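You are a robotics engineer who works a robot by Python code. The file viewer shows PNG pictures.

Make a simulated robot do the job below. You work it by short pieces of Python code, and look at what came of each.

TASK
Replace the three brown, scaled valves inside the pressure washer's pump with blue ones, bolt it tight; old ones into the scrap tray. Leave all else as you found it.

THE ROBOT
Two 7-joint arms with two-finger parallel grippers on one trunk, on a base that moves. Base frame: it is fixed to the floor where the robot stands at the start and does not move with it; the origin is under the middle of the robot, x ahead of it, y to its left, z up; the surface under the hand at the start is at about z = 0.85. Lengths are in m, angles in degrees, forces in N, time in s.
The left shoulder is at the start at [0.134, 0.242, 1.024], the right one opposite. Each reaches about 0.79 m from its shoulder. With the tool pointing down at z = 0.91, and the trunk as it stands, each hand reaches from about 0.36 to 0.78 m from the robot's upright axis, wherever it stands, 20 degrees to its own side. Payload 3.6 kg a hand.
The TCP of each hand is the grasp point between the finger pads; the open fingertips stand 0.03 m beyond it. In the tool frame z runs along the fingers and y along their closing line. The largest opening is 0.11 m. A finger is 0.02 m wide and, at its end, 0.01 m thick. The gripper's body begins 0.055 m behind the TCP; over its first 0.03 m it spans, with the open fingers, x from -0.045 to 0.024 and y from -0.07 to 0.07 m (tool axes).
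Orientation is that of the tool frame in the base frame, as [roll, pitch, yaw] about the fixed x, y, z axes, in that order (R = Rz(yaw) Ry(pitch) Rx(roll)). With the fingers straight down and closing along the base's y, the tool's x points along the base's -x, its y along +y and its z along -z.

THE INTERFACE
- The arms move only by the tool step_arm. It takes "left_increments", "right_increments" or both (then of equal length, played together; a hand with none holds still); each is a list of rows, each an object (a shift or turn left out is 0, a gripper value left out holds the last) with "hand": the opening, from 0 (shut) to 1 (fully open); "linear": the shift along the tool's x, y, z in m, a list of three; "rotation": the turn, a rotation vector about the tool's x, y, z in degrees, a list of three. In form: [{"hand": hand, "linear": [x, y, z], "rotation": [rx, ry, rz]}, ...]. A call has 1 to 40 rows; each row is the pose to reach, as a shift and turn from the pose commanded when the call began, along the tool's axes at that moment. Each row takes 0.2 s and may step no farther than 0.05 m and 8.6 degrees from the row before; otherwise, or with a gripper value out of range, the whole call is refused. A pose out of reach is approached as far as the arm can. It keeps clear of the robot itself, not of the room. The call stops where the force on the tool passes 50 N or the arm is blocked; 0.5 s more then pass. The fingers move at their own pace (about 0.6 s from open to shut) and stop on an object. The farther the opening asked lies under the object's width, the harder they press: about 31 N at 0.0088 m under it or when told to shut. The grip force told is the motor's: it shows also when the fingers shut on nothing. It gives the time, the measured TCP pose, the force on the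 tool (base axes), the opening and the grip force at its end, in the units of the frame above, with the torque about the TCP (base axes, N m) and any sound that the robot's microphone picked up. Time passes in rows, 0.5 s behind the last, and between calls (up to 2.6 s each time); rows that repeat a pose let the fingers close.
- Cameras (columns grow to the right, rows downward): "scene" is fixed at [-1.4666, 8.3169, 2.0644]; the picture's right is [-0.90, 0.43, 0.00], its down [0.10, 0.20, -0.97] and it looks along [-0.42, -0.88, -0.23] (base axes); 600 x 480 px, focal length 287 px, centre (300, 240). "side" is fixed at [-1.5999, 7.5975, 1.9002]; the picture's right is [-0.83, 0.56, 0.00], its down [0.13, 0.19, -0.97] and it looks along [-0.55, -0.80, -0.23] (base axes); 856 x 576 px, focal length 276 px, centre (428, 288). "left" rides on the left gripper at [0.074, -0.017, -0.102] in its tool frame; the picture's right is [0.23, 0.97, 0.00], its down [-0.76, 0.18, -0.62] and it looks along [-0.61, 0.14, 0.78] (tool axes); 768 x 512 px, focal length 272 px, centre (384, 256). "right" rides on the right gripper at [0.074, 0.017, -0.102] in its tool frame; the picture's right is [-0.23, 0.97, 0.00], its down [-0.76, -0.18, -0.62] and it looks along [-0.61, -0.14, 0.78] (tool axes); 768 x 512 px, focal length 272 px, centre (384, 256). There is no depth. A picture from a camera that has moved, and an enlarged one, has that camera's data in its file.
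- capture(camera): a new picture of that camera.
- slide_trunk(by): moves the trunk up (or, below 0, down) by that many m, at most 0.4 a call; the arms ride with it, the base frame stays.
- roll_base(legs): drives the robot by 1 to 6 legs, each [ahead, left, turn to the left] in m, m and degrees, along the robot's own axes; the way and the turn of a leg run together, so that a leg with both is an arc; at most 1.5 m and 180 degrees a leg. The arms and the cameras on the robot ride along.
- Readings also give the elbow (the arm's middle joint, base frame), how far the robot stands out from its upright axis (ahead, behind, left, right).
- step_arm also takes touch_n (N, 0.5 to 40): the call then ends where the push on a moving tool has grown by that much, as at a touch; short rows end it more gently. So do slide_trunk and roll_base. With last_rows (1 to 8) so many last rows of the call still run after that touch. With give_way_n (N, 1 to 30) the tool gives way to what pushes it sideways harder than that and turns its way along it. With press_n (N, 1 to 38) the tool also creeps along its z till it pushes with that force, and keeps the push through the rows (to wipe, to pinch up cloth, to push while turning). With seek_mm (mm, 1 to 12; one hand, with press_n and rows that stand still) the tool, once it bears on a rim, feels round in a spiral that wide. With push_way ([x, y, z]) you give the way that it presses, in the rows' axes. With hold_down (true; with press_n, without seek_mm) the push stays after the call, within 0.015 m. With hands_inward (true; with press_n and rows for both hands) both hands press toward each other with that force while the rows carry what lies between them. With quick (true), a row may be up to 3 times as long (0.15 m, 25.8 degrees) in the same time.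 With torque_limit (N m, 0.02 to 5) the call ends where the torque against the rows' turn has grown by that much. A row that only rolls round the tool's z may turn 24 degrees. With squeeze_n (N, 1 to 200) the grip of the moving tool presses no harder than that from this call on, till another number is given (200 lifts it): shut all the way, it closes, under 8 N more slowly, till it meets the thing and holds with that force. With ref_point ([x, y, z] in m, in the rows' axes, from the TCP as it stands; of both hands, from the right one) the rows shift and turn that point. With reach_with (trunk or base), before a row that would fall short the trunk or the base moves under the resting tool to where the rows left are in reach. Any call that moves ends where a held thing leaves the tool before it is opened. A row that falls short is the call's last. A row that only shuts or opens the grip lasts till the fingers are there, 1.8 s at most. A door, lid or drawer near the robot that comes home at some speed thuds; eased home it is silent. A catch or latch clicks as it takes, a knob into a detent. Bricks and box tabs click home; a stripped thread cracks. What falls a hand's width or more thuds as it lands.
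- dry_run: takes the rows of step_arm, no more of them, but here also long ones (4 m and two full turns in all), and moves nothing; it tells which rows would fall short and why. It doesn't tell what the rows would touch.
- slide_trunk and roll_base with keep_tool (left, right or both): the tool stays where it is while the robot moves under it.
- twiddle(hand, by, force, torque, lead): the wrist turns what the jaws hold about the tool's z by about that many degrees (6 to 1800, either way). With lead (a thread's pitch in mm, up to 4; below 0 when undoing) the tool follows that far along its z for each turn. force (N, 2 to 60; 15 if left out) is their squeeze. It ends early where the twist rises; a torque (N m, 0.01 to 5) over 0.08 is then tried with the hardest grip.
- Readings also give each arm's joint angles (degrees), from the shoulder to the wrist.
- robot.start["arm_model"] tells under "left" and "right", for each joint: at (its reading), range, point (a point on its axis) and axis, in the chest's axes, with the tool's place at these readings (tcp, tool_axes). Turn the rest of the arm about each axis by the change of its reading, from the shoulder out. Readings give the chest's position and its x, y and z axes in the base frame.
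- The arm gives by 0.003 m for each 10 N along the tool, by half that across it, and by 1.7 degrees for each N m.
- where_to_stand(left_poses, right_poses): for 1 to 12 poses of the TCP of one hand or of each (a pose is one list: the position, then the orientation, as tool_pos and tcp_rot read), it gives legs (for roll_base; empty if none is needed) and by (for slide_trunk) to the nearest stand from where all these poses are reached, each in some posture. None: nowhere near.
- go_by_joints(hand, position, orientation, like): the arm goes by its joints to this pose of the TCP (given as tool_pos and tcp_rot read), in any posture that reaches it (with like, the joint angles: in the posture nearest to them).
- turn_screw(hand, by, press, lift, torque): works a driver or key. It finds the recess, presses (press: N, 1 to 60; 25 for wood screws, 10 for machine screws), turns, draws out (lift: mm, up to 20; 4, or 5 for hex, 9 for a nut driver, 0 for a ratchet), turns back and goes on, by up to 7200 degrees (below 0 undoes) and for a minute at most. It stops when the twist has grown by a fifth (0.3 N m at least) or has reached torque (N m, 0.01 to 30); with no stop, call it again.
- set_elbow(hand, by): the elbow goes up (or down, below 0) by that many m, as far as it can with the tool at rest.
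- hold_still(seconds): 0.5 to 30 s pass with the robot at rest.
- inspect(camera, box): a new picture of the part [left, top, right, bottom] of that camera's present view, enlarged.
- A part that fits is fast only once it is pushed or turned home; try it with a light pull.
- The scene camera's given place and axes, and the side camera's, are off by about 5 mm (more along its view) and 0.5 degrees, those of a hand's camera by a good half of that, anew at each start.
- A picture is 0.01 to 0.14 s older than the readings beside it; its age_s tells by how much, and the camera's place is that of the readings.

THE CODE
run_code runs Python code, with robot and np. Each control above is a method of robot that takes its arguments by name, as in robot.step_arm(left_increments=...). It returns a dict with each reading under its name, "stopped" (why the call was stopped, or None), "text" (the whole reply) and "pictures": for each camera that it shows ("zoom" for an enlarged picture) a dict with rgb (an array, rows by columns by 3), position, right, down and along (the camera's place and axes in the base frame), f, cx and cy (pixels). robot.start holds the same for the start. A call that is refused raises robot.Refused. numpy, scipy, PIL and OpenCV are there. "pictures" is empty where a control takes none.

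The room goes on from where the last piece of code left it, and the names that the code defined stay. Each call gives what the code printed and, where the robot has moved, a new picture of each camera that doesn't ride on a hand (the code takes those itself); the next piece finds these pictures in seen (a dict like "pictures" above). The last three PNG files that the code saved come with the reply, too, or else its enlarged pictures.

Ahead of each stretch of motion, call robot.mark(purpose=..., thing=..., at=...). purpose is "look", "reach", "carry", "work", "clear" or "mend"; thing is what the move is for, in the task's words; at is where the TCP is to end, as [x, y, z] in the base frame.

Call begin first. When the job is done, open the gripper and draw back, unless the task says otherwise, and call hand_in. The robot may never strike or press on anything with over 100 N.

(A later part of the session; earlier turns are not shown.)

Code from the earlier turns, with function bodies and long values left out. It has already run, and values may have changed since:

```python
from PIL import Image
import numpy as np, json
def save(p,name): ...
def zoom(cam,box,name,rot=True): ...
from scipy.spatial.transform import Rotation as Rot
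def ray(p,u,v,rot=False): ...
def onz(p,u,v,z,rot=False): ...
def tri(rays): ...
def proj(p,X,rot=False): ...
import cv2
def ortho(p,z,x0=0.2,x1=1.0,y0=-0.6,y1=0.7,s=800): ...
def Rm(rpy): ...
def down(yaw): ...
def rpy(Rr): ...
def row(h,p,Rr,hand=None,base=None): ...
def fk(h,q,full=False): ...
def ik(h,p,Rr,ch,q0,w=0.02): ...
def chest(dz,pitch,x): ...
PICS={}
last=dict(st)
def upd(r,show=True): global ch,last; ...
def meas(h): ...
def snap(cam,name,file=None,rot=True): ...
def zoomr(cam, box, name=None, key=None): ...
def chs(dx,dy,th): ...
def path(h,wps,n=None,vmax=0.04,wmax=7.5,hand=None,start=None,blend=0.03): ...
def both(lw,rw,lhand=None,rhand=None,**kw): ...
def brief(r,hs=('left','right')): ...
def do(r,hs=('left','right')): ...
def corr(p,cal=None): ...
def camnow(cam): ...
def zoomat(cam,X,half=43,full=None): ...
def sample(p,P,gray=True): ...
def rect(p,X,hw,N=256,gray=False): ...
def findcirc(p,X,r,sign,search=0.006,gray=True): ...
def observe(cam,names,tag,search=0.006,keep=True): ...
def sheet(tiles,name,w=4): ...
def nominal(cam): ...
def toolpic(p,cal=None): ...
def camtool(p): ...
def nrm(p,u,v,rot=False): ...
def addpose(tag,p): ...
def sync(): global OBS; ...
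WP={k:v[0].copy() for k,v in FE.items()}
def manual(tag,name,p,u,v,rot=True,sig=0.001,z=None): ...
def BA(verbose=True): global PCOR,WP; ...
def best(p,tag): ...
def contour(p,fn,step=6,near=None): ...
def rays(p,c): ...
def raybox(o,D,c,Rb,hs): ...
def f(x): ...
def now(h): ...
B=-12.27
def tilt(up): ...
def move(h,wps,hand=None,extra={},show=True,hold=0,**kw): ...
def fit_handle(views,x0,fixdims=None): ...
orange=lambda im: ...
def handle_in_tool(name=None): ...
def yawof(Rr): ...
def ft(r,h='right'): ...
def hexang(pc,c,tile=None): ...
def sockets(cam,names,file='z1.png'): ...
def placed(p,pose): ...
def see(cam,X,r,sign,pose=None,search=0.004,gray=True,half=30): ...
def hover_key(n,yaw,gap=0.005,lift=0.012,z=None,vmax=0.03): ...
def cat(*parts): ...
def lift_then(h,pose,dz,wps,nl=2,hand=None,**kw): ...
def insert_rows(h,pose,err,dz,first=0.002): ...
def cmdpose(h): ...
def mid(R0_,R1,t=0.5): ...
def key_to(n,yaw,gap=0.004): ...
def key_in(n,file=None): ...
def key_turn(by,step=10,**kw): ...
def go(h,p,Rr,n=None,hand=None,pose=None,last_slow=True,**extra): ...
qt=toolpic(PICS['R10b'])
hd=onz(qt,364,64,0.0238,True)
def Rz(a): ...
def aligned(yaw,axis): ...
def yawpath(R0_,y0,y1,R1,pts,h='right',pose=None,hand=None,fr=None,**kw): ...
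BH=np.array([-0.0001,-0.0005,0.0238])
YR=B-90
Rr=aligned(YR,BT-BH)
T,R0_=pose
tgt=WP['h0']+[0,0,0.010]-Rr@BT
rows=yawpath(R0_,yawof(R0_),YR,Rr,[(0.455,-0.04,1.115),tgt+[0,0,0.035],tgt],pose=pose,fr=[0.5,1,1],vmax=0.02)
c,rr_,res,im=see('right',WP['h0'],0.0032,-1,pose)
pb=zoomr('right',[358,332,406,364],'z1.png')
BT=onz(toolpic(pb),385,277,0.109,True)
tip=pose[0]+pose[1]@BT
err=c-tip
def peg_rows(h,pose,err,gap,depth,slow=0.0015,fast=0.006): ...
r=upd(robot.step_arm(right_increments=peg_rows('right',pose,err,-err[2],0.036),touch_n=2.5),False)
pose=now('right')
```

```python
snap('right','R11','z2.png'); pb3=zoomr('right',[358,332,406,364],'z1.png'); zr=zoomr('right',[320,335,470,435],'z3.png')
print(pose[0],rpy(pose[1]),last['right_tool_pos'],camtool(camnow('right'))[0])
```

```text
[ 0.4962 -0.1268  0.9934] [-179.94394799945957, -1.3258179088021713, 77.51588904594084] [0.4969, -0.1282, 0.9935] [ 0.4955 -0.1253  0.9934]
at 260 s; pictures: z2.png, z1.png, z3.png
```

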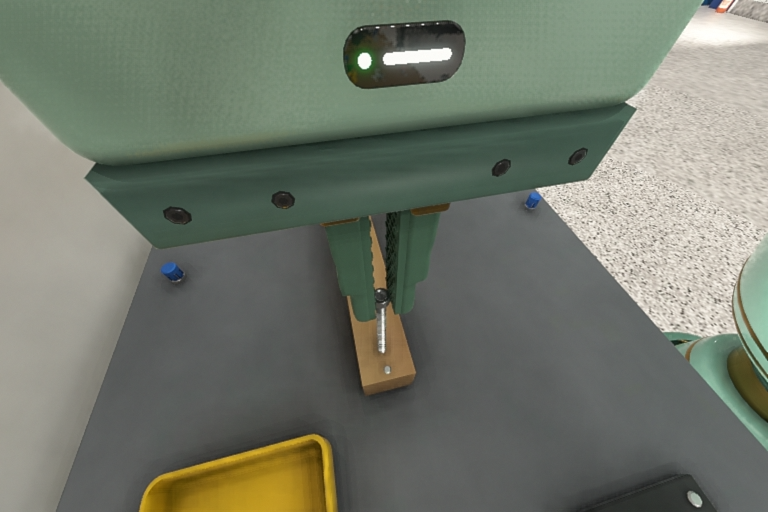

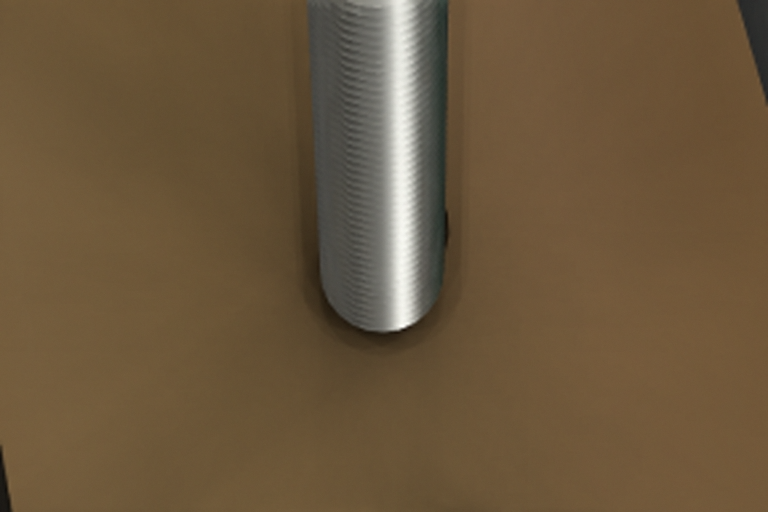

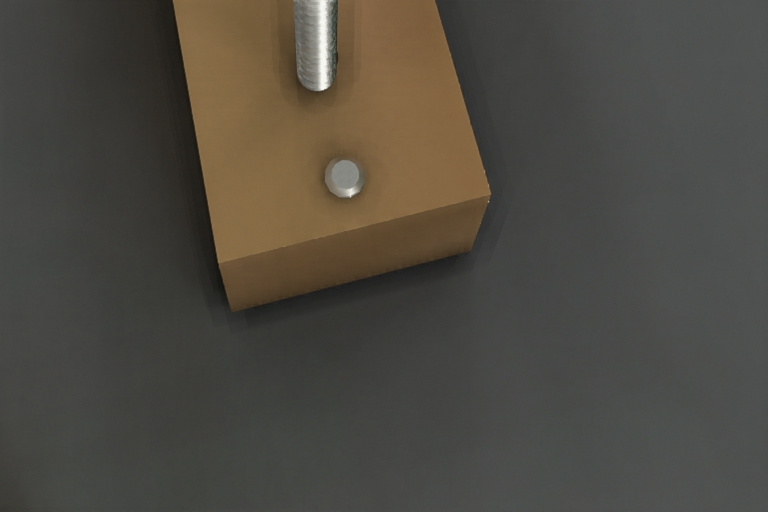

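```python
q=placed(zr,pose); q3=placed(pb3,pose)
hole=onz(q3,384,228,0.8851,True); dlt=WP['h0']-hole
WP['rc3']=onz(q,219,264,0.8851,True)+dlt; WP['rc4']=onz(q,490,194,0.8851,True)+dlt
cs,rs,res,im=see('right',onz(q,345,178,0.8856,True),0.0035,1,pose); WP['rs']=cs+dlt; print('pose error',-dlt*1e3,WP['rc3'],WP['rc4'],WP['rs'],rs,res)
BT=onz(toolpic(pb3),382,274,0.1085,True); tip=pose[0]+pose[1]@BT; print('err',(hole-tip)*1e3)
TRK=[]
def step(h,rows,**kw):
    a=now(h); r=upd(robot.step_arm(**{h+'_increments':rows},**kw),False); b=now(h)
    lin=np.array(rows[-1].get('linear',[0,0,0])); rot=Rot.from_rotvec(rows[-1].get('rotation',[0,0,0]),degrees=True).as_matrix()
    TRK.append(dict(h=h,a=a,b=b,lin=lin,rot=rot,stopped=r.get('stopped'),kw=kw))
    d=b[0]-(a[0]+a[1]@lin); dr=Rot.from_matrix(b[1]@(a[1]@rot).T).as_rotvec(degrees=True)
    print(ft(r,h)[:150],'| off mm',np.round(d*1e3,1),'deg',np.round(dr,2)); return r
e=hole-tip; e[2]=0
r=step('right',[row('right',pose[0]+e*u+[0,0,z],pose[1],base=pose) for u,z in((0.2,0.001),(1,0.001))])
def where_rs():
    pose=now('right'); cs,rs,res,im=see('right',WP['rs'],0.0035,1,pose); return pose,cs-WP['rs'],im
pose,de,im2=where_rs(); tip=pose[0]+pose[1]@BT; print('pose error',de*1e3,'err',(WP['h0']+de-tip)*1e3)
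sheet([im,im2],'z2.png',2); pb3=zoomr('right',[358,332,406,364],'z1.png')
```

```text
pose error [ 0.9836 -0.305  -0.0254] [ 0.5192 -0.1073  0.8851] [ 0.4803 -0.099   0.8851] [ 0.4968 -0.1105  0.8856] 0.00420989368028253 0.2834219843965355
err [-1.0227 -1.9334  0.1663]
z 0.9942 yaw -102.5 F [0.1, 0.0, -0.6] T [-0.01, -0.02, 0.03] q7 -48 w 0.0086   | off mm [-1.6 -0.1  0.2] deg [0.08 0.11 0.01]
pose error [-0.4769 -0.1767  0.    ] err [ 0.3814  0.0997 -0.971 ]
at 260 s; pictures: scene, side, z2.png, z1.png
```

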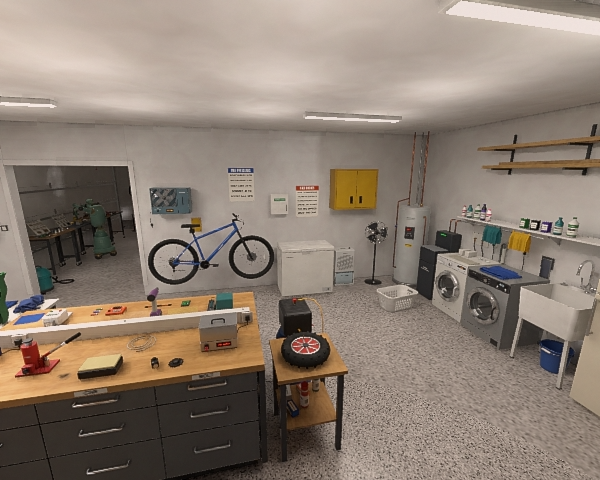

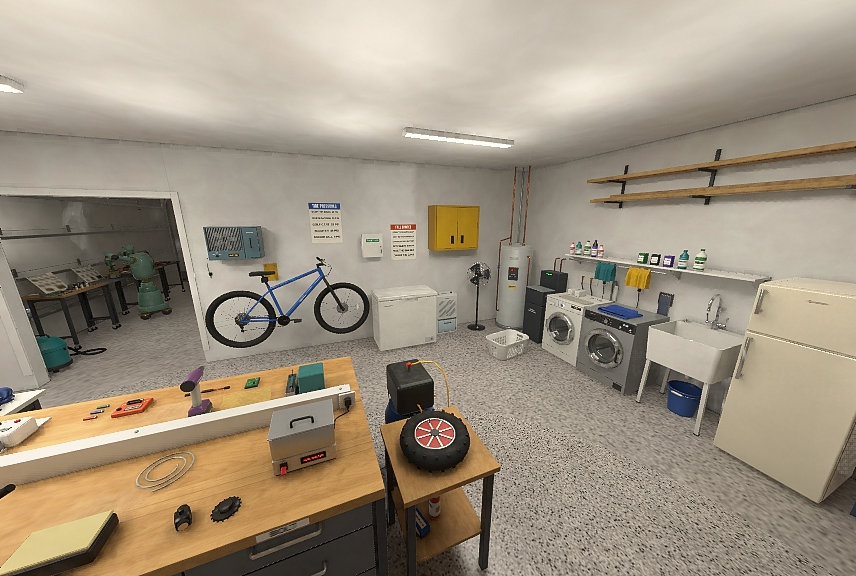

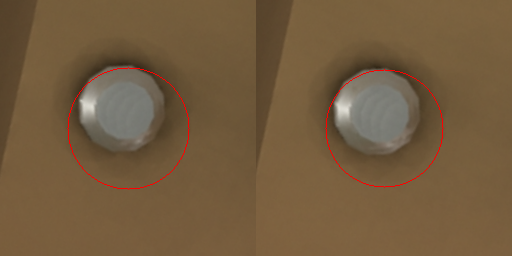

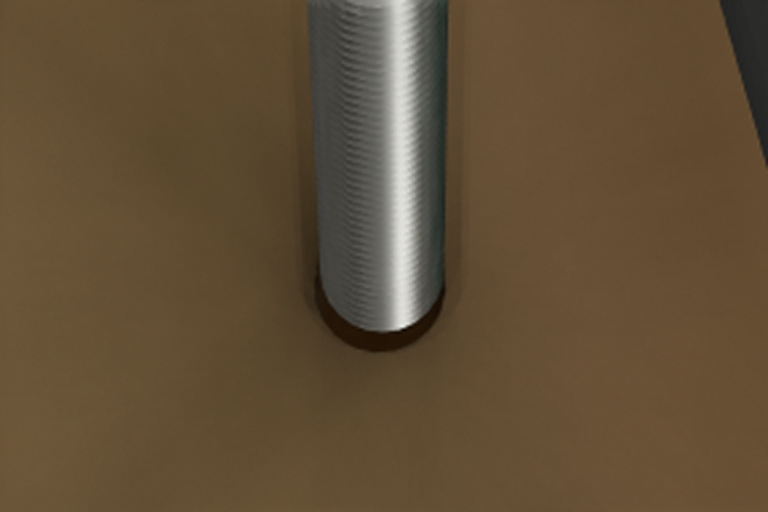

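```python
hole=onz(placed(pb3,pose),380,289,0.8851,True); err=hole-tip; print(err*1e3)
r=step('right',peg_rows('right',pose,err*0.7,0.001,0.036),touch_n=3)
pose=now('right'); print('tip',pose[0]+pose[1]@BT)
pb2=zoomr('right',[340,285,430,365],'z1.png')
```

```text
[ 0.2597  0.3169 -0.9965]
z 0.9596 yaw -102.5 F [0.1, -0.5, 0.6] T [-0.01, 0.01, -0.01] q7 -45 w 0.0086 stopped in row 12 (right hand): the force on the tool changed by as much | off mm [ 1.5 -0.9  1.4] deg [-0.02  0.01  0.02]
tip [ 0.4951 -0.1286  0.8505]
at 264 s; pictures: scene, side, z1.png
```

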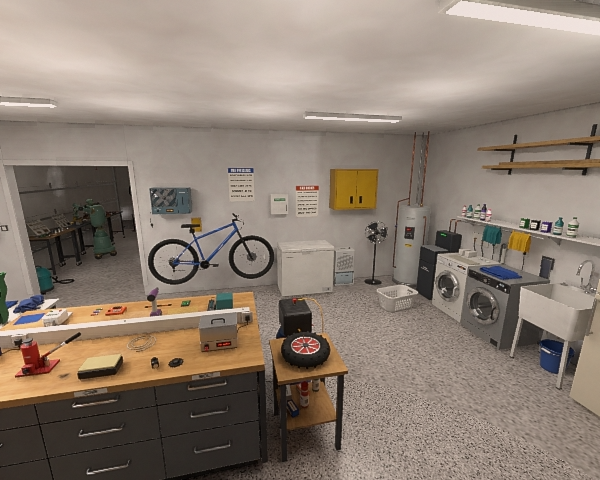

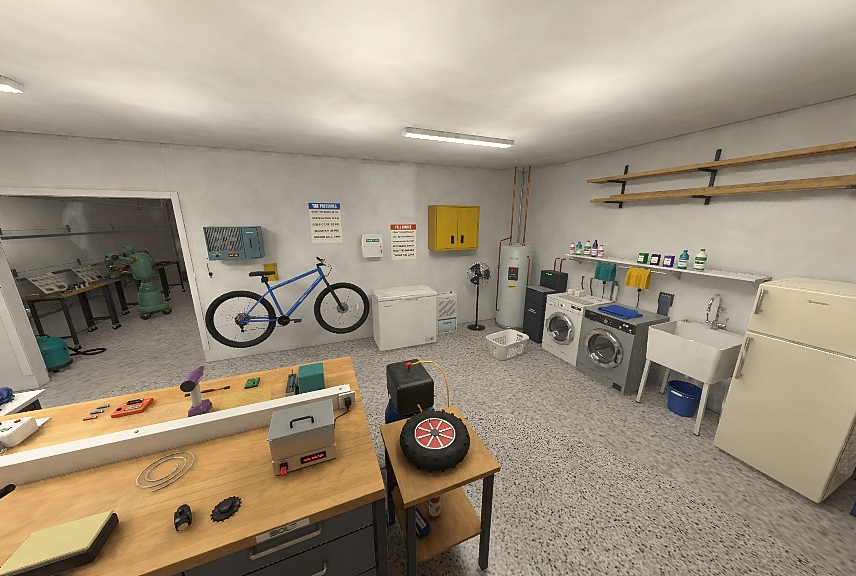

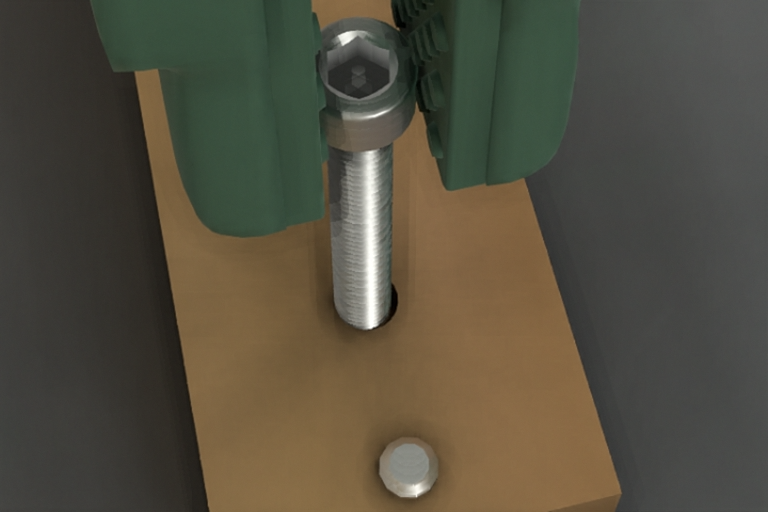

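```python
def rack_to_bolt(n,label,y1=-280):
    pose=now('right'); T,R0_=pose; y0=yawof(R0_); Rr=down(y1); tgt=WP[n]+[0,0,0.03+0.006]
    robot.mark(purpose='clear',thing='cover bolt in the rack',at=(T+[0,0,0.03]).tolist())
    r=upd(robot.step_arm(right_increments=[{'hand':0.18}]),False)
    robot.mark(purpose='reach',thing=label,at=(tgt-[0,0,0.011]).tolist())
    m=0.5*(T+tgt); m[2]=1.05
    rows=yawpath(R0_,y0,y1,Rr,[T+[0,0,0.025],m,tgt+[0,0,0.014],tgt],pose=pose,fr=[0,0.5,1,1],hand=0.18,vmax=0.025,blend=0.012)
    t=robot.dry_run(right_increments=rows)['text']; assert t=='every row is in reach',t
    return step('right',rows)
def pinch(n,ztop=None):
    pose=now('right'); top=WP[n].copy()
    if ztop is not None: top[2]=ztop
    c,rr_,res,im=see('right',top,0.0049,1,pose); print('bolt',c,'r %.2f res %.2f'%(rr_*1e3,res)); assert res<0.15
    T,R0_=pose; p=np.r_[c[:2],top[2]+0.0249]; Rr=down(yawof(R0_))
    rows=[row('right',T+(p-T)*u,mid(R0_,Rr,u),base=pose) for u in (0.4,0.7,0.9,1)]
    r=step('right',rows,touch_n=3)
    pose=now('right'); c,rr_,res,im=see('right',top,0.0049,1,pose); bt=pose[1].T@(c-pose[0]); print('bolt in tool',bt*1e3,rpy(pose[1]))
    return bt
rack_to_bolt('b1','cover bolt 2')
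bt=pinch('b1')
def stroke_rows(by,lead=1.0,shift=(0,0),back=True,grip=0.04,opened=0.16,step=23.5):
    n=int(np.ceil(abs(by)/step))+1
    w=np.r_[0.5,np.ones(n-2),0.5]; us=np.cumsum(w)/w.sum(); dz=by/360*lead*1e-3
    rows=[{'hand':grip,'linear':[shift[0],shift[1],0]}]
    rows+=[{'rotation':[0,0,by*u],'linear':[shift[0],shift[1],dz*u]} for u in us]
    if back:
        rows+=[{'hand':opened,'rotation':[0,0,by],'linear':[shift[0],shift[1],dz]}]
        rows+=[{'rotation':[0,0,by*(1-u)],'linear':[shift[0],shift[1],dz]} for u in us]
    return rows
print(robot.dry_run(right_increments=stroke_rows(-320))['text'])
snap('right','R12','z1.png');
```

```text
z 1.0336 yaw 80.1 F [-0.2, -0.1, 0.9] T [0.0, 0.0, 0.05] q7 163 w 0.0195   | off mm [ 0.1 -0.2  1. ] deg [ 0.07 -0.05  0.18]
bolt [0.3796 0.0658 0.9979] r 4.90 res 0.02
z 1.0226 yaw 80.2 F [-0.3, 0.8, 0.0] T [-0.01, 0.0, -0.01] q7 163 w 0.0195   | off mm [0.6 0.9 0. ] deg [0.04 0.06 0.12]
bolt in tool [ 0.7369  0.03   24.926 ] [179.93398834340738, 0.03012225682768844, -99.76318843055299]
every row is in reach
at 271 s; pictures: scene, side, z1.png
```

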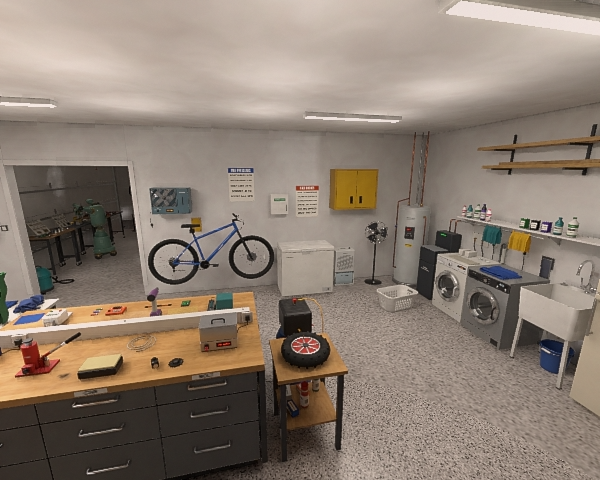

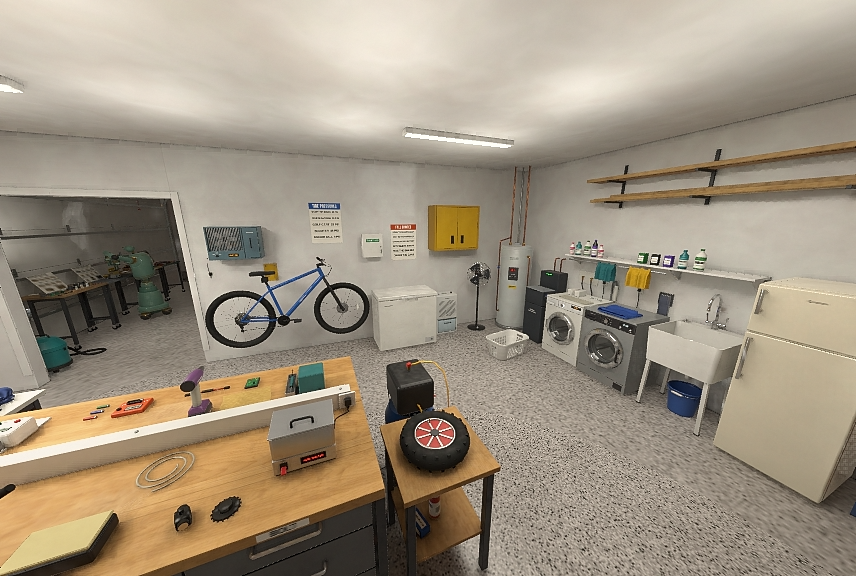

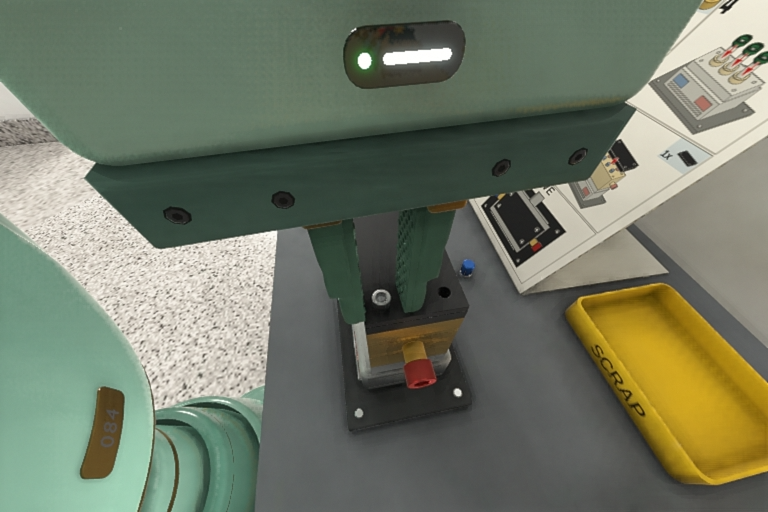

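```python
robot.mark(purpose='work',thing='unscrew cover bolt 2 by hand',at=(WP['b1']+[0,0,0.03]).tolist())
r=step('right',stroke_rows(-320,shift=(bt[0]*0.7,bt[1]*0.7)),squeeze_n=200); print(r['clock'])
def head(n,z):
    pose=now('right'); top=WP[n].copy(); top[2]=z
    c,rr_,res,im=see('right',top,0.0049,1,pose); bt=pose[1].T@(c-pose[0]); print('bolt in tool',np.round(bt*1e3,1),'r %.2f'%(rr_*1e3),np.round(rpy(pose[1]),1)); return bt
bt=head('b1',0.9989); zoomr('right',[340,275,430,335],'z1.png');
```

```text
z 1.0216 yaw 79.8 F [0.1, 0.7, -0.3] T [-0.01, -0.01, 0.0] q7 164 w 0.0176   | off mm [-0.   0.1 -1.7] deg [ 0.    0.07 -0.34]
278.3
bolt in tool [ 0.5 -0.2 23.1] r 4.83 [ 179.9    0.  -100.1]
at 278 s; pictures: scene, side, z1.png
```

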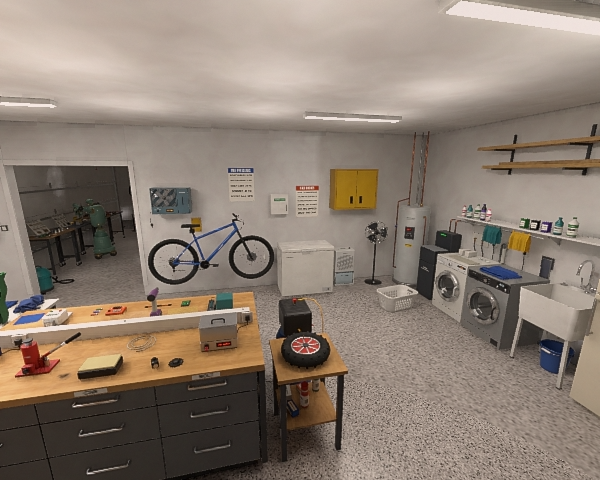

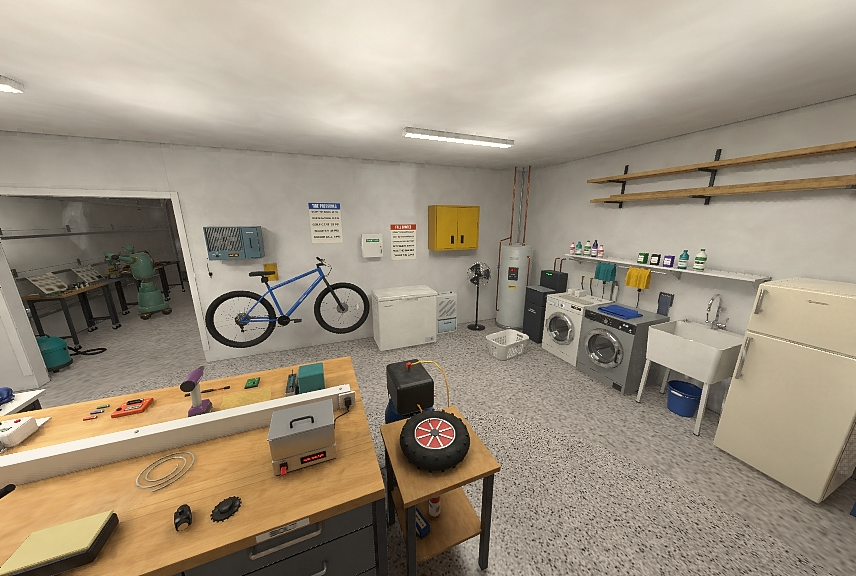

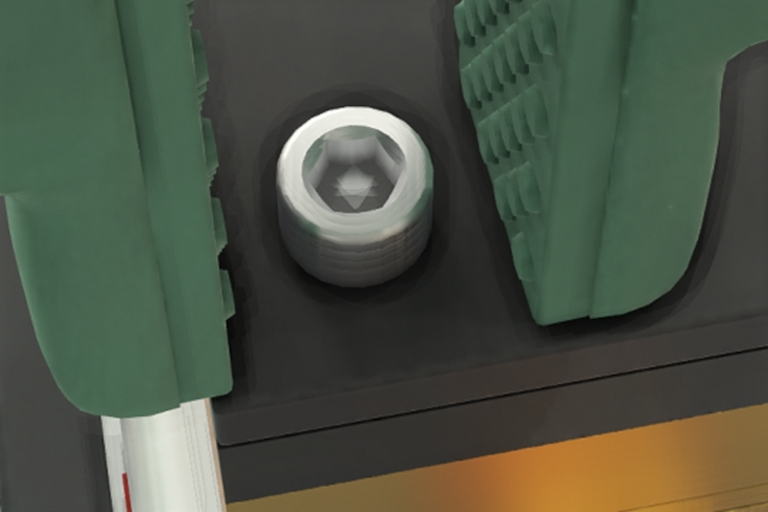

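```python
for k in range(3):
    r=step('right',stroke_rows(-320)); assert not r.get('stopped')
    bt=head('b1',0.9989+0.00089*(k+1))
zoomr('right',[340,275,430,335],'z1.png');
```

```text
z 1.0242 yaw 79.7 F [-0.8, 0.0, -0.2] T [0.0, -0.01, 0.01] q7 165 w 0.0175   | off mm [ 0.4 -0.3  1.3] deg [-0.   -0.26 -0.15]
bolt in tool [-0.4  0.3 24.4] r 4.84 [-179.9    0.1 -100.3]
z 1.0255 yaw 80.2 F [-0.4, -0.1, 0.0] T [-0.01, 0.0, 0.0] q7 165 w 0.0178   | off mm [-1.4  0.4  0.5] deg [ 0.18 -0.12  0.53]
bolt in tool [-0.  -0.7 24.9] r 4.87 [-179.8    0.3  -99.7]
z 1.0242 yaw 79.8 F [0.2, 0.0, 0.0] T [0.02, 0.0, 0.01] q7 165 w 0.0170   | off mm [ 1.3 -0.3 -1.8] deg [-0.24  0.24 -0.48]
bolt in tool [ 0.8  0.4 23.2] r 4.81 [-180.    -0.  -100.2]
at 300 s; pictures: scene, side, z1.png
```

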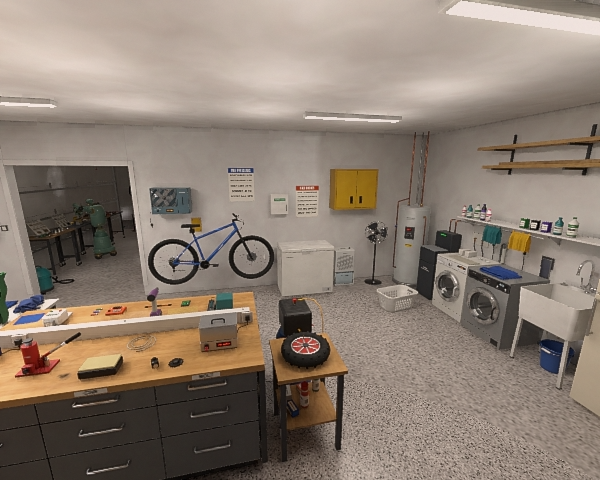

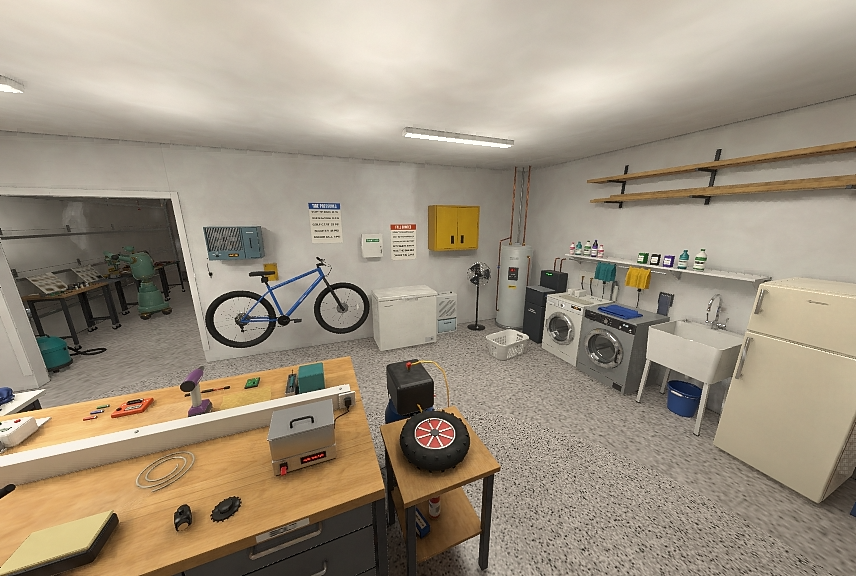

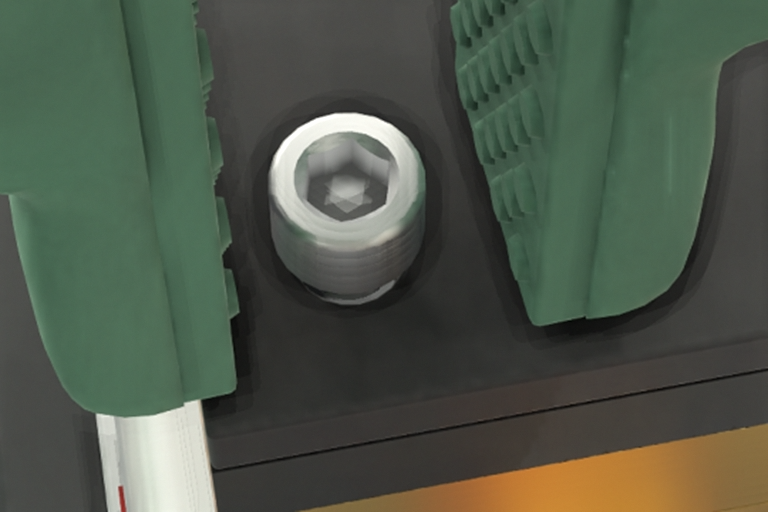

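```python
def last_stroke_and_pull(by=-322):
    rows=stroke_rows(by,back=False); r=step('right',rows)
    pose=cmdpose('right')
    r=step('right',[row('right',pose[0]+[0,0,z],pose[1],base=pose) for z in(0.001,0.0025,0.004)],touch_n=5)
    return not r.get('stopped') and r['right_contact_force'][2]>-3.5
def bolt_to_rack(hn,label,axis=None):
    pose=now('right'); T,R0_=pose
    ax=R0_.T@np.array([0,0,-1.0]); bt=np.array([0.0003,0,0.024])+ax*0.0855
    Rr=aligned(YR,ax); tgt=WP[hn]+[0,0,0.004]-Rr@bt
    robot.mark(purpose='carry',thing=label+' to the rack',at=[WP[hn][0],WP[hn][1],0.96])
    up=T+[0,0,0.088]; m=0.5*(up+tgt); m[2]=1.118
    a=[row('right',T+[0,0,z],R0_,0.0,base=pose) for z in (0.005,0.017,0.035,0.055,0.074,0.088)]
    b=yawpath(R0_,yawof(R0_),YR,Rr,[m,tgt+[0,0,0.07],tgt+[0,0,0.012]],pose=(up,R0_),fr=[0.5,0.95,1],vmax=0.03,blend=0.015)
    b+=[row('right',tgt+[0,0,z],Rr,base=(up,R0_)) for z in(0.006,0.002,0)]
    for r_ in b: r_['linear']=(np.array(r_['linear'])+R0_.T@(up-T)).tolist()
    t=robot.dry_run(right_increments=a+b)['text']; assert t=='every row is in reach',t
    return step('right',a+b)
def bolt_tip(zt=0.109,bg='brown'):
    p=zoomr('right',[355,328,409,364]); img=np.asarray(p['rgb']).astype(np.float32)[::-1,::-1]
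    sm=cv2.GaussianBlur(img,(0,0),1.5)
    m=((sm[...,2]>0.66*sm[...,0])&(sm.mean(2)>35)).astype(np.uint8)
    m=cv2.morphologyEx(m,cv2.MORPH_CLOSE,np.ones((7,7),np.uint8)); m=cv2.morphologyEx(m,cv2.MORPH_OPEN,np.ones((15,15),np.uint8))
    n,lab=cv2.connectedComponents(m); k=np.bincount(lab[100:200,300:470].ravel())[1:].argmax()+1; m=lab==k
    ys=np.where(m.any(1))[0]; y1=ys.max()+1
    rows_=range(y1-110,y1-60); lft=np.median([np.where(m[y])[0].min() for y in rows_]); rgt=np.median([np.where(m[y])[0].max()+1 for y in rows_])
    rad=0.003*p['f']/0.2116; u=(lft+rgt)/2; v=y1-rad*0.93
    im=np.ascontiguousarray(img.astype(np.uint8)); cv2.circle(im,(int(u),int(v)),int(rad),(255,0,0),1)
    return onz(toolpic(p),u,v,zt,True),im,(u,v,rgt-lft,2*rad),p
def peg_look(hn,ref):
    pose=now('right'); c,rr_,res,im=see('right',WP[ref],0.0032,-1,pose); hole=WP[hn]+(c-WP[ref])
    bt,im2,info,p=bolt_tip(); err=hole-pose[0]-pose[1]@bt
    u,v=proj(placed(p,pose),hole,True); cv2.circle(im2,(int(u),int(v)),int(0.0032*p['f']/0.2116),(0,255,0),1)
    print('ref r %.2f res %.2f'%(rr_*1e3,res),'tip',np.round(bt*1e3,1),np.round(info),'err mm',np.round(err*1e3,2))
    return pose,err,bt,im2
ok=last_stroke_and_pull(); print('free',ok)
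if ok:
    bolt_to_rack('h3','cover bolt 2')
    pose,err,BT,im=peg_look('h3','h2'); Image.fromarray(im).save('z1.png'); snap('right','R13','z2.png')
```

```text
z 1.0261 yaw 42.1 F [0.7, -1.7, 0.7] T [-0.04, -0.03, -0.01] q7 -152 w 0.0090   | off mm [ 0.3 -0.1  0.3] deg [-0.07  0.24  0.33]
z 1.0261 yaw 42.0 F [1.8, -2.8, -1.4] T [-0.01, -0.03, -0.01] q7 -152 w 0.0090 stopped in row 3 (right hand): the force on the tool changed by as much | off mm [-0.1 -1.  -4. ] deg [-0.12 -0.11 -0.15]
free False
at 305 s; pictures: scene, side
```

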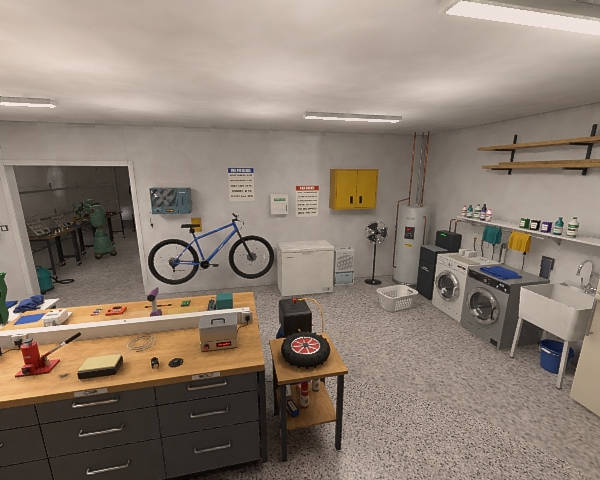

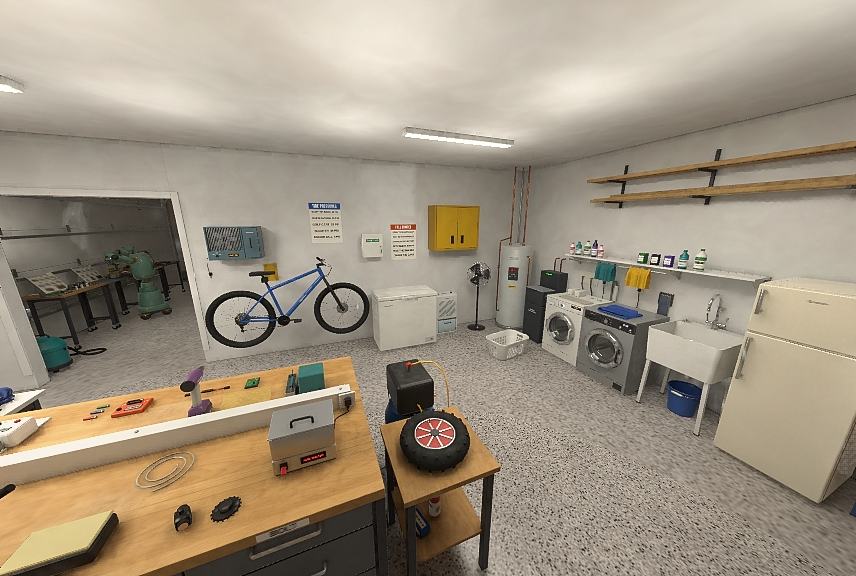

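```python
def regrip_rows(back,lead=1.0):
    n=int(np.ceil(abs(back)/23.5))+1; w=np.r_[0.5,np.ones(n-2),0.5]; us=np.cumsum(w)/w.sum(); dz=-back/360*lead*1e-3
    return [{'hand':0.16}]+[{'rotation':[0,0,back*u]} for u in us]+[{'hand':0.04,'rotation':[0,0,back]}]+[{'rotation':[0,0,back*(1-u)],'linear':[0,0,dz*u]} for u in us]
def pull():
    pose=cmdpose('right')
    r=step('right',[row('right',pose[0]+[0,0,z],pose[1],base=pose) for z in(0.001,0.0025,0.004)],touch_n=5)
    return not r.get('stopped') and r['right_contact_force'][2]>-3.5
step('right',regrip_rows(180))
ok=pull(); print('free',ok)
zoomr('right',[340,275,430,335],'z3.png')
if ok:
    bolt_to_rack('h3','cover bolt 2')
    pose,err,BT,im=peg_look('h3','h2'); Image.fromarray(im).save('z1.png'); snap('right','R13','z2.png')
```

```text
z 1.0263 yaw 42.3 F [3.2, 2.1, 0.8] T [0.01, -0.05, 0.02] q7 -152 w 0.0089   | off mm [ 0.1  1.3 -0.1] deg [ 0.32 -0.43  0.39]
z 1.0300 yaw 42.2 F [0.8, 0.2, -0.5] T [-0.02, -0.08, 0.02] q7 -152 w 0.0090   | off mm [-1.7 -0.9 -0.9] deg [-0.14  0.03 -0.17]
free True
z 0.9989 yaw -102.1 F [-0.1, 0.8, 0.7] T [-0.01, -0.02, 0.02] q7 -66 w 0.0088   | off mm [-0.1  0.1  0.2] deg [-0.22  0.14  0.18]
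ref r 3.17 res 0.01 tip [ -0.5   0.2 109. ] [386. 324. 113. 110.] err mm [ 0.34  1.04 -4.75]
at 318 s; pictures: scene, side, z3.png, z1.png, z2.png
```

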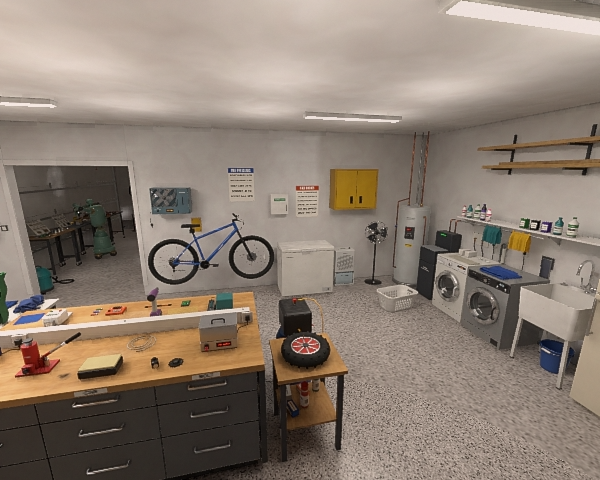

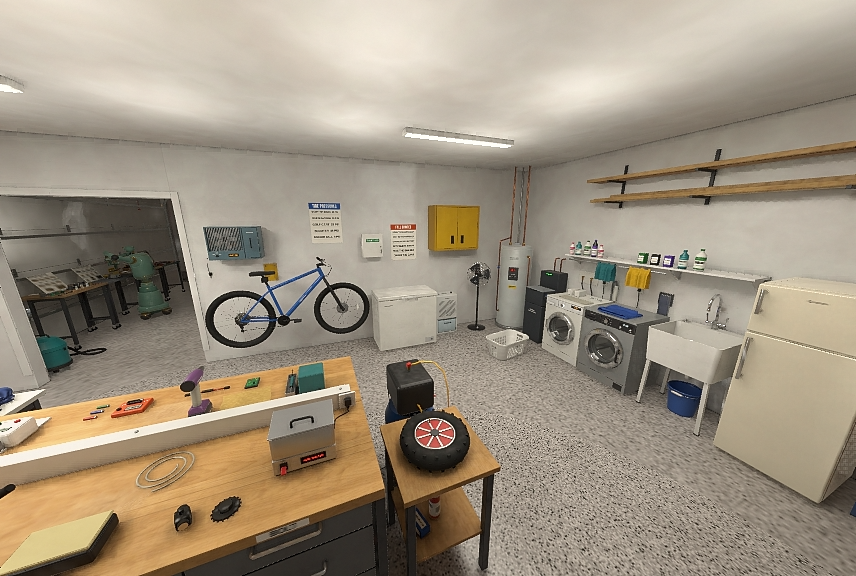

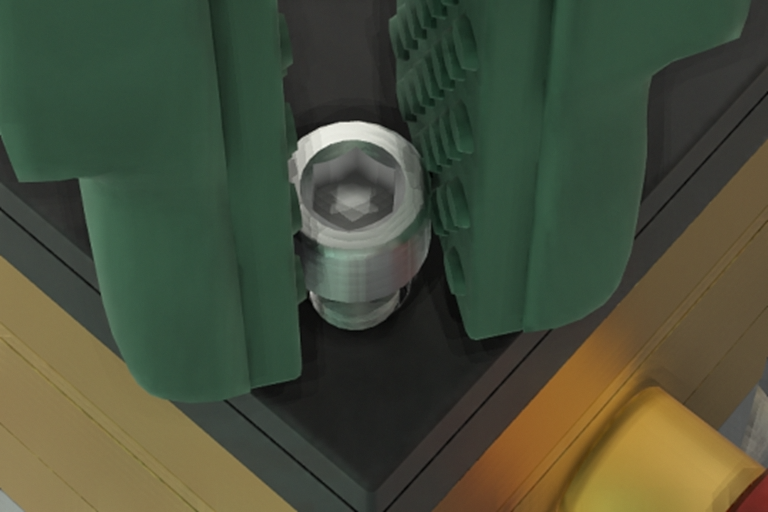

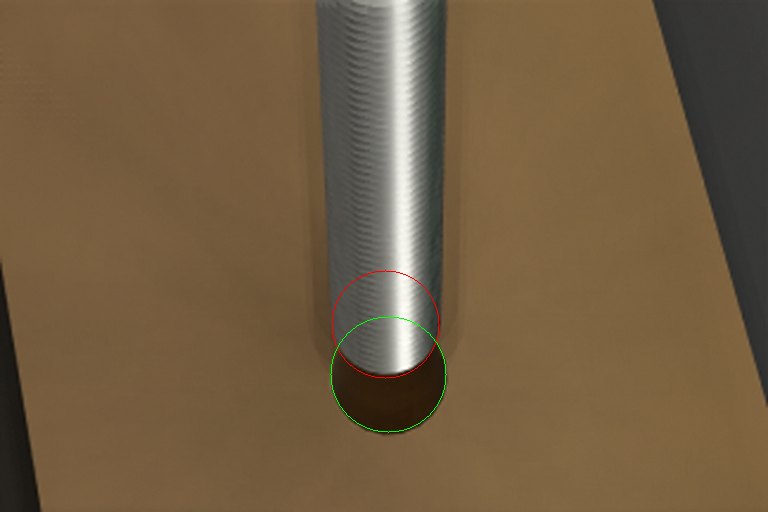

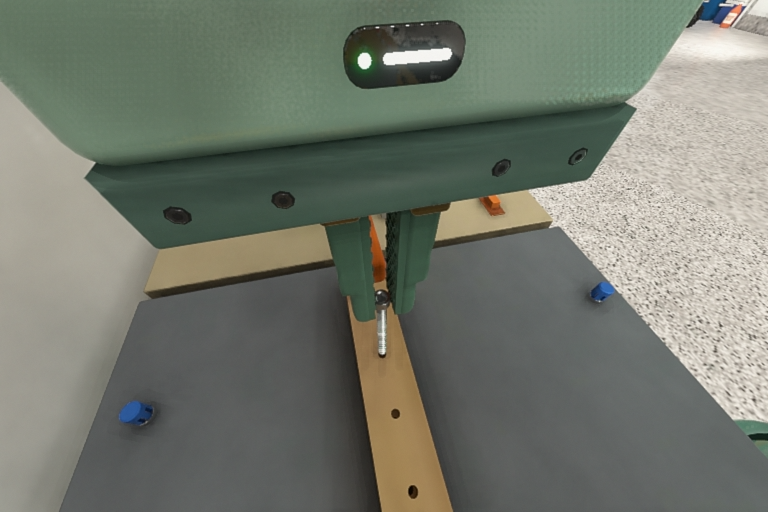

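```python
zoomr('right',[105,390,171,434],None,'R13v2'); zoomr('right',[570,270,636,314],None,'R13v3'); POSE13=now('right')
def peg_in(hn,ref,pose,err,depth=0.037,file='z1.png'):
    for it in range(3):
        if np.hypot(*err[:2])<0.0005: break
        T,R0_=pose; dz=min(0,err[2]+0.002)
        step('right',[row('right',T+np.r_[err[:2]*0.85,dz*u],R0_,base=pose) for u in(0.6,1)])
        pose,err,bt,im=peg_look(hn,ref); Image.fromarray(im).save(file)
        if np.hypot(*err[:2])<0.0007: break
    r=step('right',peg_rows('right',pose,err*0.7,-err[2],depth),touch_n=3)
    return r
r=peg_in('h3','h2',pose,err)
zoomr('right',[340,285,430,365],'z2.png');
```

```text
z 0.9966 yaw -102.2 F [0.0, -0.3, -0.3] T [-0.04, -0.04, -0.01] q7 -65 w 0.0088   | off mm [ 0.7  0.1 -0.1] deg [ 0.07 -0.02 -0.09]
ref r 3.18 res 0.01 tip [ -0.5   0.2 109. ] [386. 324. 113. 110.] err mm [ 0.24  0.72 -1.86]
z 0.9960 yaw -102.2 F [0.1, -0.4, -0.2] T [-0.04, -0.02, 0.02] q7 -65 w 0.0088   | off mm [-0.8 -0.3  0.6] deg [-0.04 -0.03  0.03]
ref r 3.18 res 0.01 tip [ -0.5   0.2 109. ] [386. 324. 113. 110.] err mm [-0.03 -0.62 -2.44]
z 0.9585 yaw -102.1 F [-0.8, -0.6, -0.2] T [0.0, 0.08, -0.01] q7 -62 w 0.0088 stopped in row 13 (right hand): the force on the tool changed by as much | off mm [-0.6  1.   1.2] deg [0.08 0.13 0.01]
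at 322 s; pictures: scene, side, z1.png, z2.png
```

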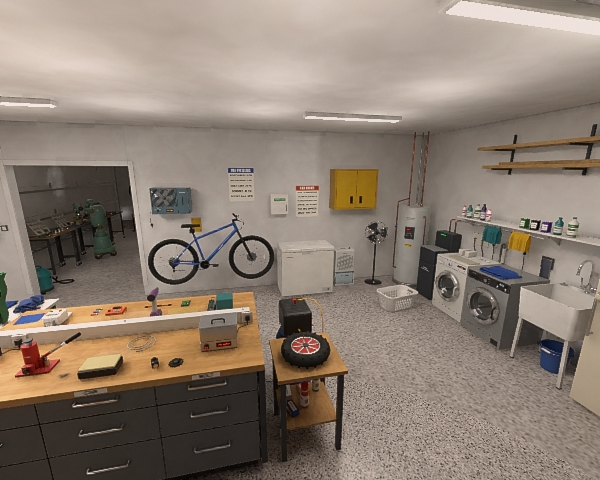

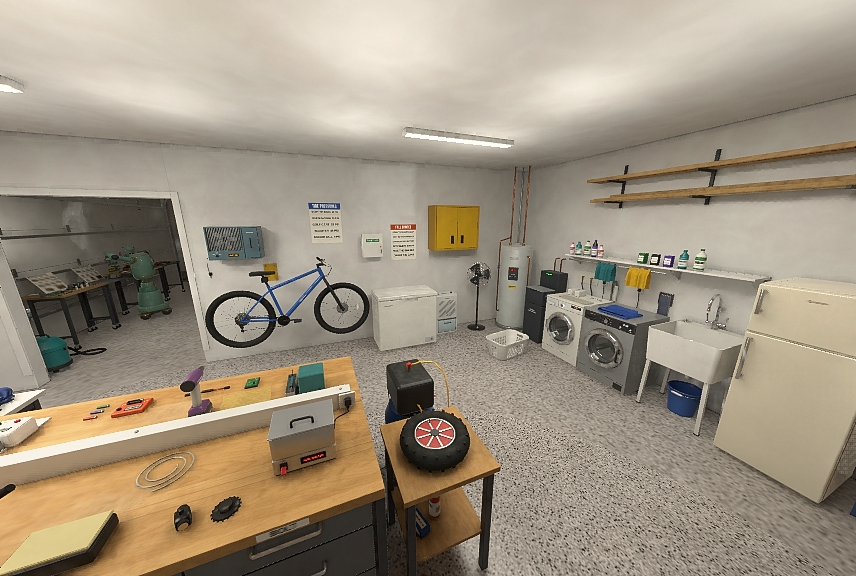

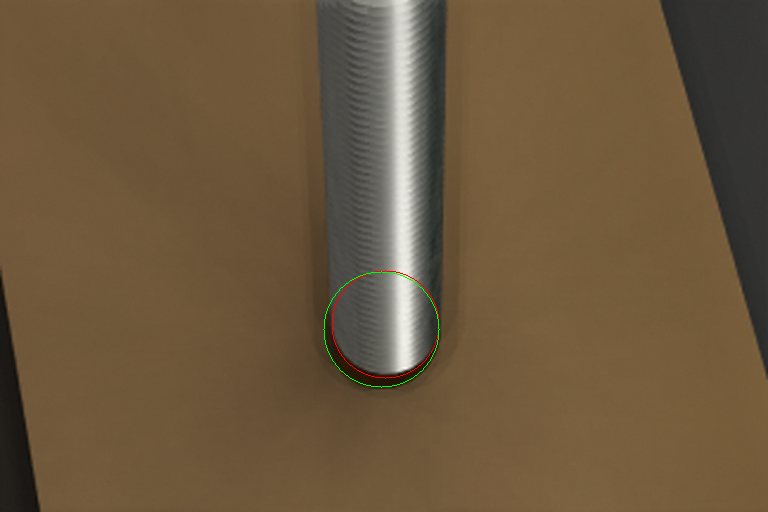

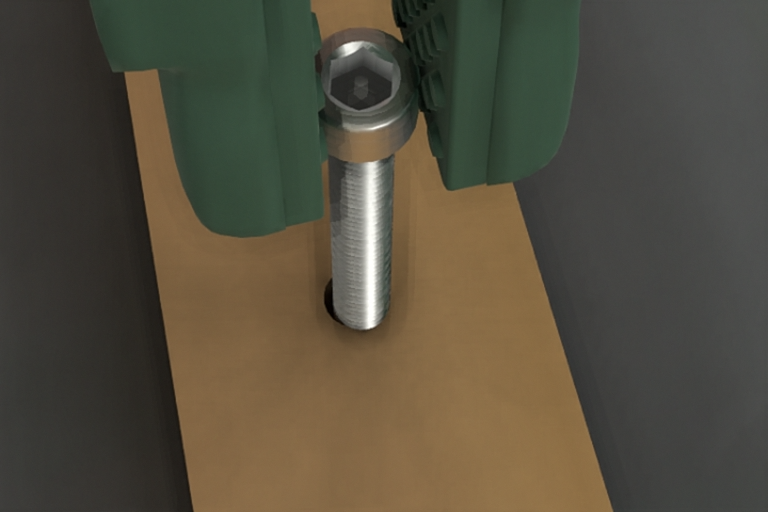

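```python
def unscrew(n,label):
    bt=pinch(n)
    t=robot.dry_run(right_increments=stroke_rows(-320))['text']; assert t=='every row is in reach',t
    robot.mark(purpose='work',thing='unscrew '+label+' by hand',at=(WP[n]+[0,0,0.03]).tolist())
    sh=(bt[0]*0.6,bt[1]*0.6)
    for k in range(5):
        r=step('right',stroke_rows(-320,shift=sh)); assert not r.get('stopped')
        bt=head(n,0.998+0.00089*(k+1)); assert np.hypot(*bt[:2])<0.003
        sh=(bt[0]*0.4,bt[1]*0.4) if np.hypot(*bt[:2])>0.0009 else (0,0)
    r=step('right',stroke_rows(-230,shift=sh,back=False)); assert not r.get('stopped')
    return pull()
rack_to_bolt('b2','cover bolt 3',y1=-275)
ok=unscrew('b2','cover bolt 3'); print('free',ok)
zoomr('right',[340,275,430,335],'z3.png'); snap('left','L7','z2.png')
if ok:
    bolt_to_rack('h2','cover bolt 3')
    pose,err,BT,im=peg_look('h2','h1'); Image.fromarray(im).save('z1.png')
```

```text
z 1.0354 yaw 84.7 F [-0.1, 0.0, -0.7] T [0.02, 0.01, 0.02] q7 156 w 0.0200   | off mm [ 3.1 -0.6  1.4] deg [-0.01 -0.14 -0.2 ]
bolt [0.4041 0.1732 0.9979] r 4.85 res 0.02
z 1.0227 yaw 84.7 F [0.3, 0.5, 0.5] T [-0.02, -0.01, 0.01] q7 157 w 0.0200   | off mm [ 0.2 -0.4  0.4] deg [ 0.02 -0.01  0.  ]
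bolt in tool [-0.086   0.0056 25.2901] [-179.98908183936257, 0.023276745309569857, -95.24090489334253]
z 1.0243 yaw 84.8 F [0.6, -0.7, 0.0] T [-0.05, -0.01, -0.01] q7 158 w 0.0176   | off mm [-0.7  1.1 -0.1] deg [0.19 0.14 0.07]
bolt in tool [ 0.3 -0.3 25.1] r 4.82 [179.9   0.2 -95.2]
z 1.0245 yaw 84.4 F [-0.1, -0.5, 0.3] T [-0.01, 0.01, -0.02] q7 159 w 0.0177   | off mm [-0.7  0.7 -0.3] deg [-0.21 -0.02 -0.39]
bolt in tool [ 1.  -0.9 24.8] r 4.83 [179.9   0.  -95.6]
z 1.0267 yaw 84.4 F [0.4, -0.1, -0.1] T [0.0, 0.0, -0.02] q7 159 w 0.0179   | off mm [-0.  -1.9  0.9] deg [ 0.29 -0.1   0.  ]
bolt in tool [-1.5  0.  25.7] r 4.85 [180.    0.3 -95.6]
z 1.0264 yaw 84.7 F [-0.5, -0.4, -0.4] T [0.03, 0.02, 0.03] q7 159 w 0.0179   | off mm [ 0.1  0.7 -1.3] deg [-0.08 -0.07  0.28]
bolt in tool [ 1.  -0.1 24.4] r 4.81 [-180.     0.2  -95.3]
z 1.0268 yaw 84.7 F [-0.5, 0.2, -0.6] T [0.03, 0.04, 0.01] q7 159 w 0.0171   | off mm [ 0.2  0.3 -0.5] deg [0.02 0.1  0.02]
bolt in tool [ 0.8  0.1 23.9] r 4.80 [179.9   0.2 -95.3]
z 1.0293 yaw -44.9 F [-0.9, 2.8, 0.0] T [0.04, 0.02, 0.02] q7 -69 w 0.0091   | off mm [-0.1 -0.4  1.8] deg [0.02 0.23 0.37]
z 1.0313 yaw -45.3 F [-0.4, 0.4, -0.7] T [0.01, 0.04, 0.0] q7 -69 w 0.0091   | off mm [-0.6 -0.8 -1.6] deg [-0.01  0.09 -0.36]
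free True
z 1.0013 yaw -102.3 F [-0.3, 0.7, 0.4] T [0.01, -0.02, -0.01] q7 -59 w 0.0091   | off mm [ 2.8 -0.3  1.9] deg [-0.39 -0.32 -0.  ]
ref r 3.18 res 0.01 tip [  0.9   0.7 109. ] [382. 352. 113. 110.] err mm [-3.17 -0.72 -6.37]
at 375 s; pictures: scene, side, z3.png, z2.png, z1.png
```

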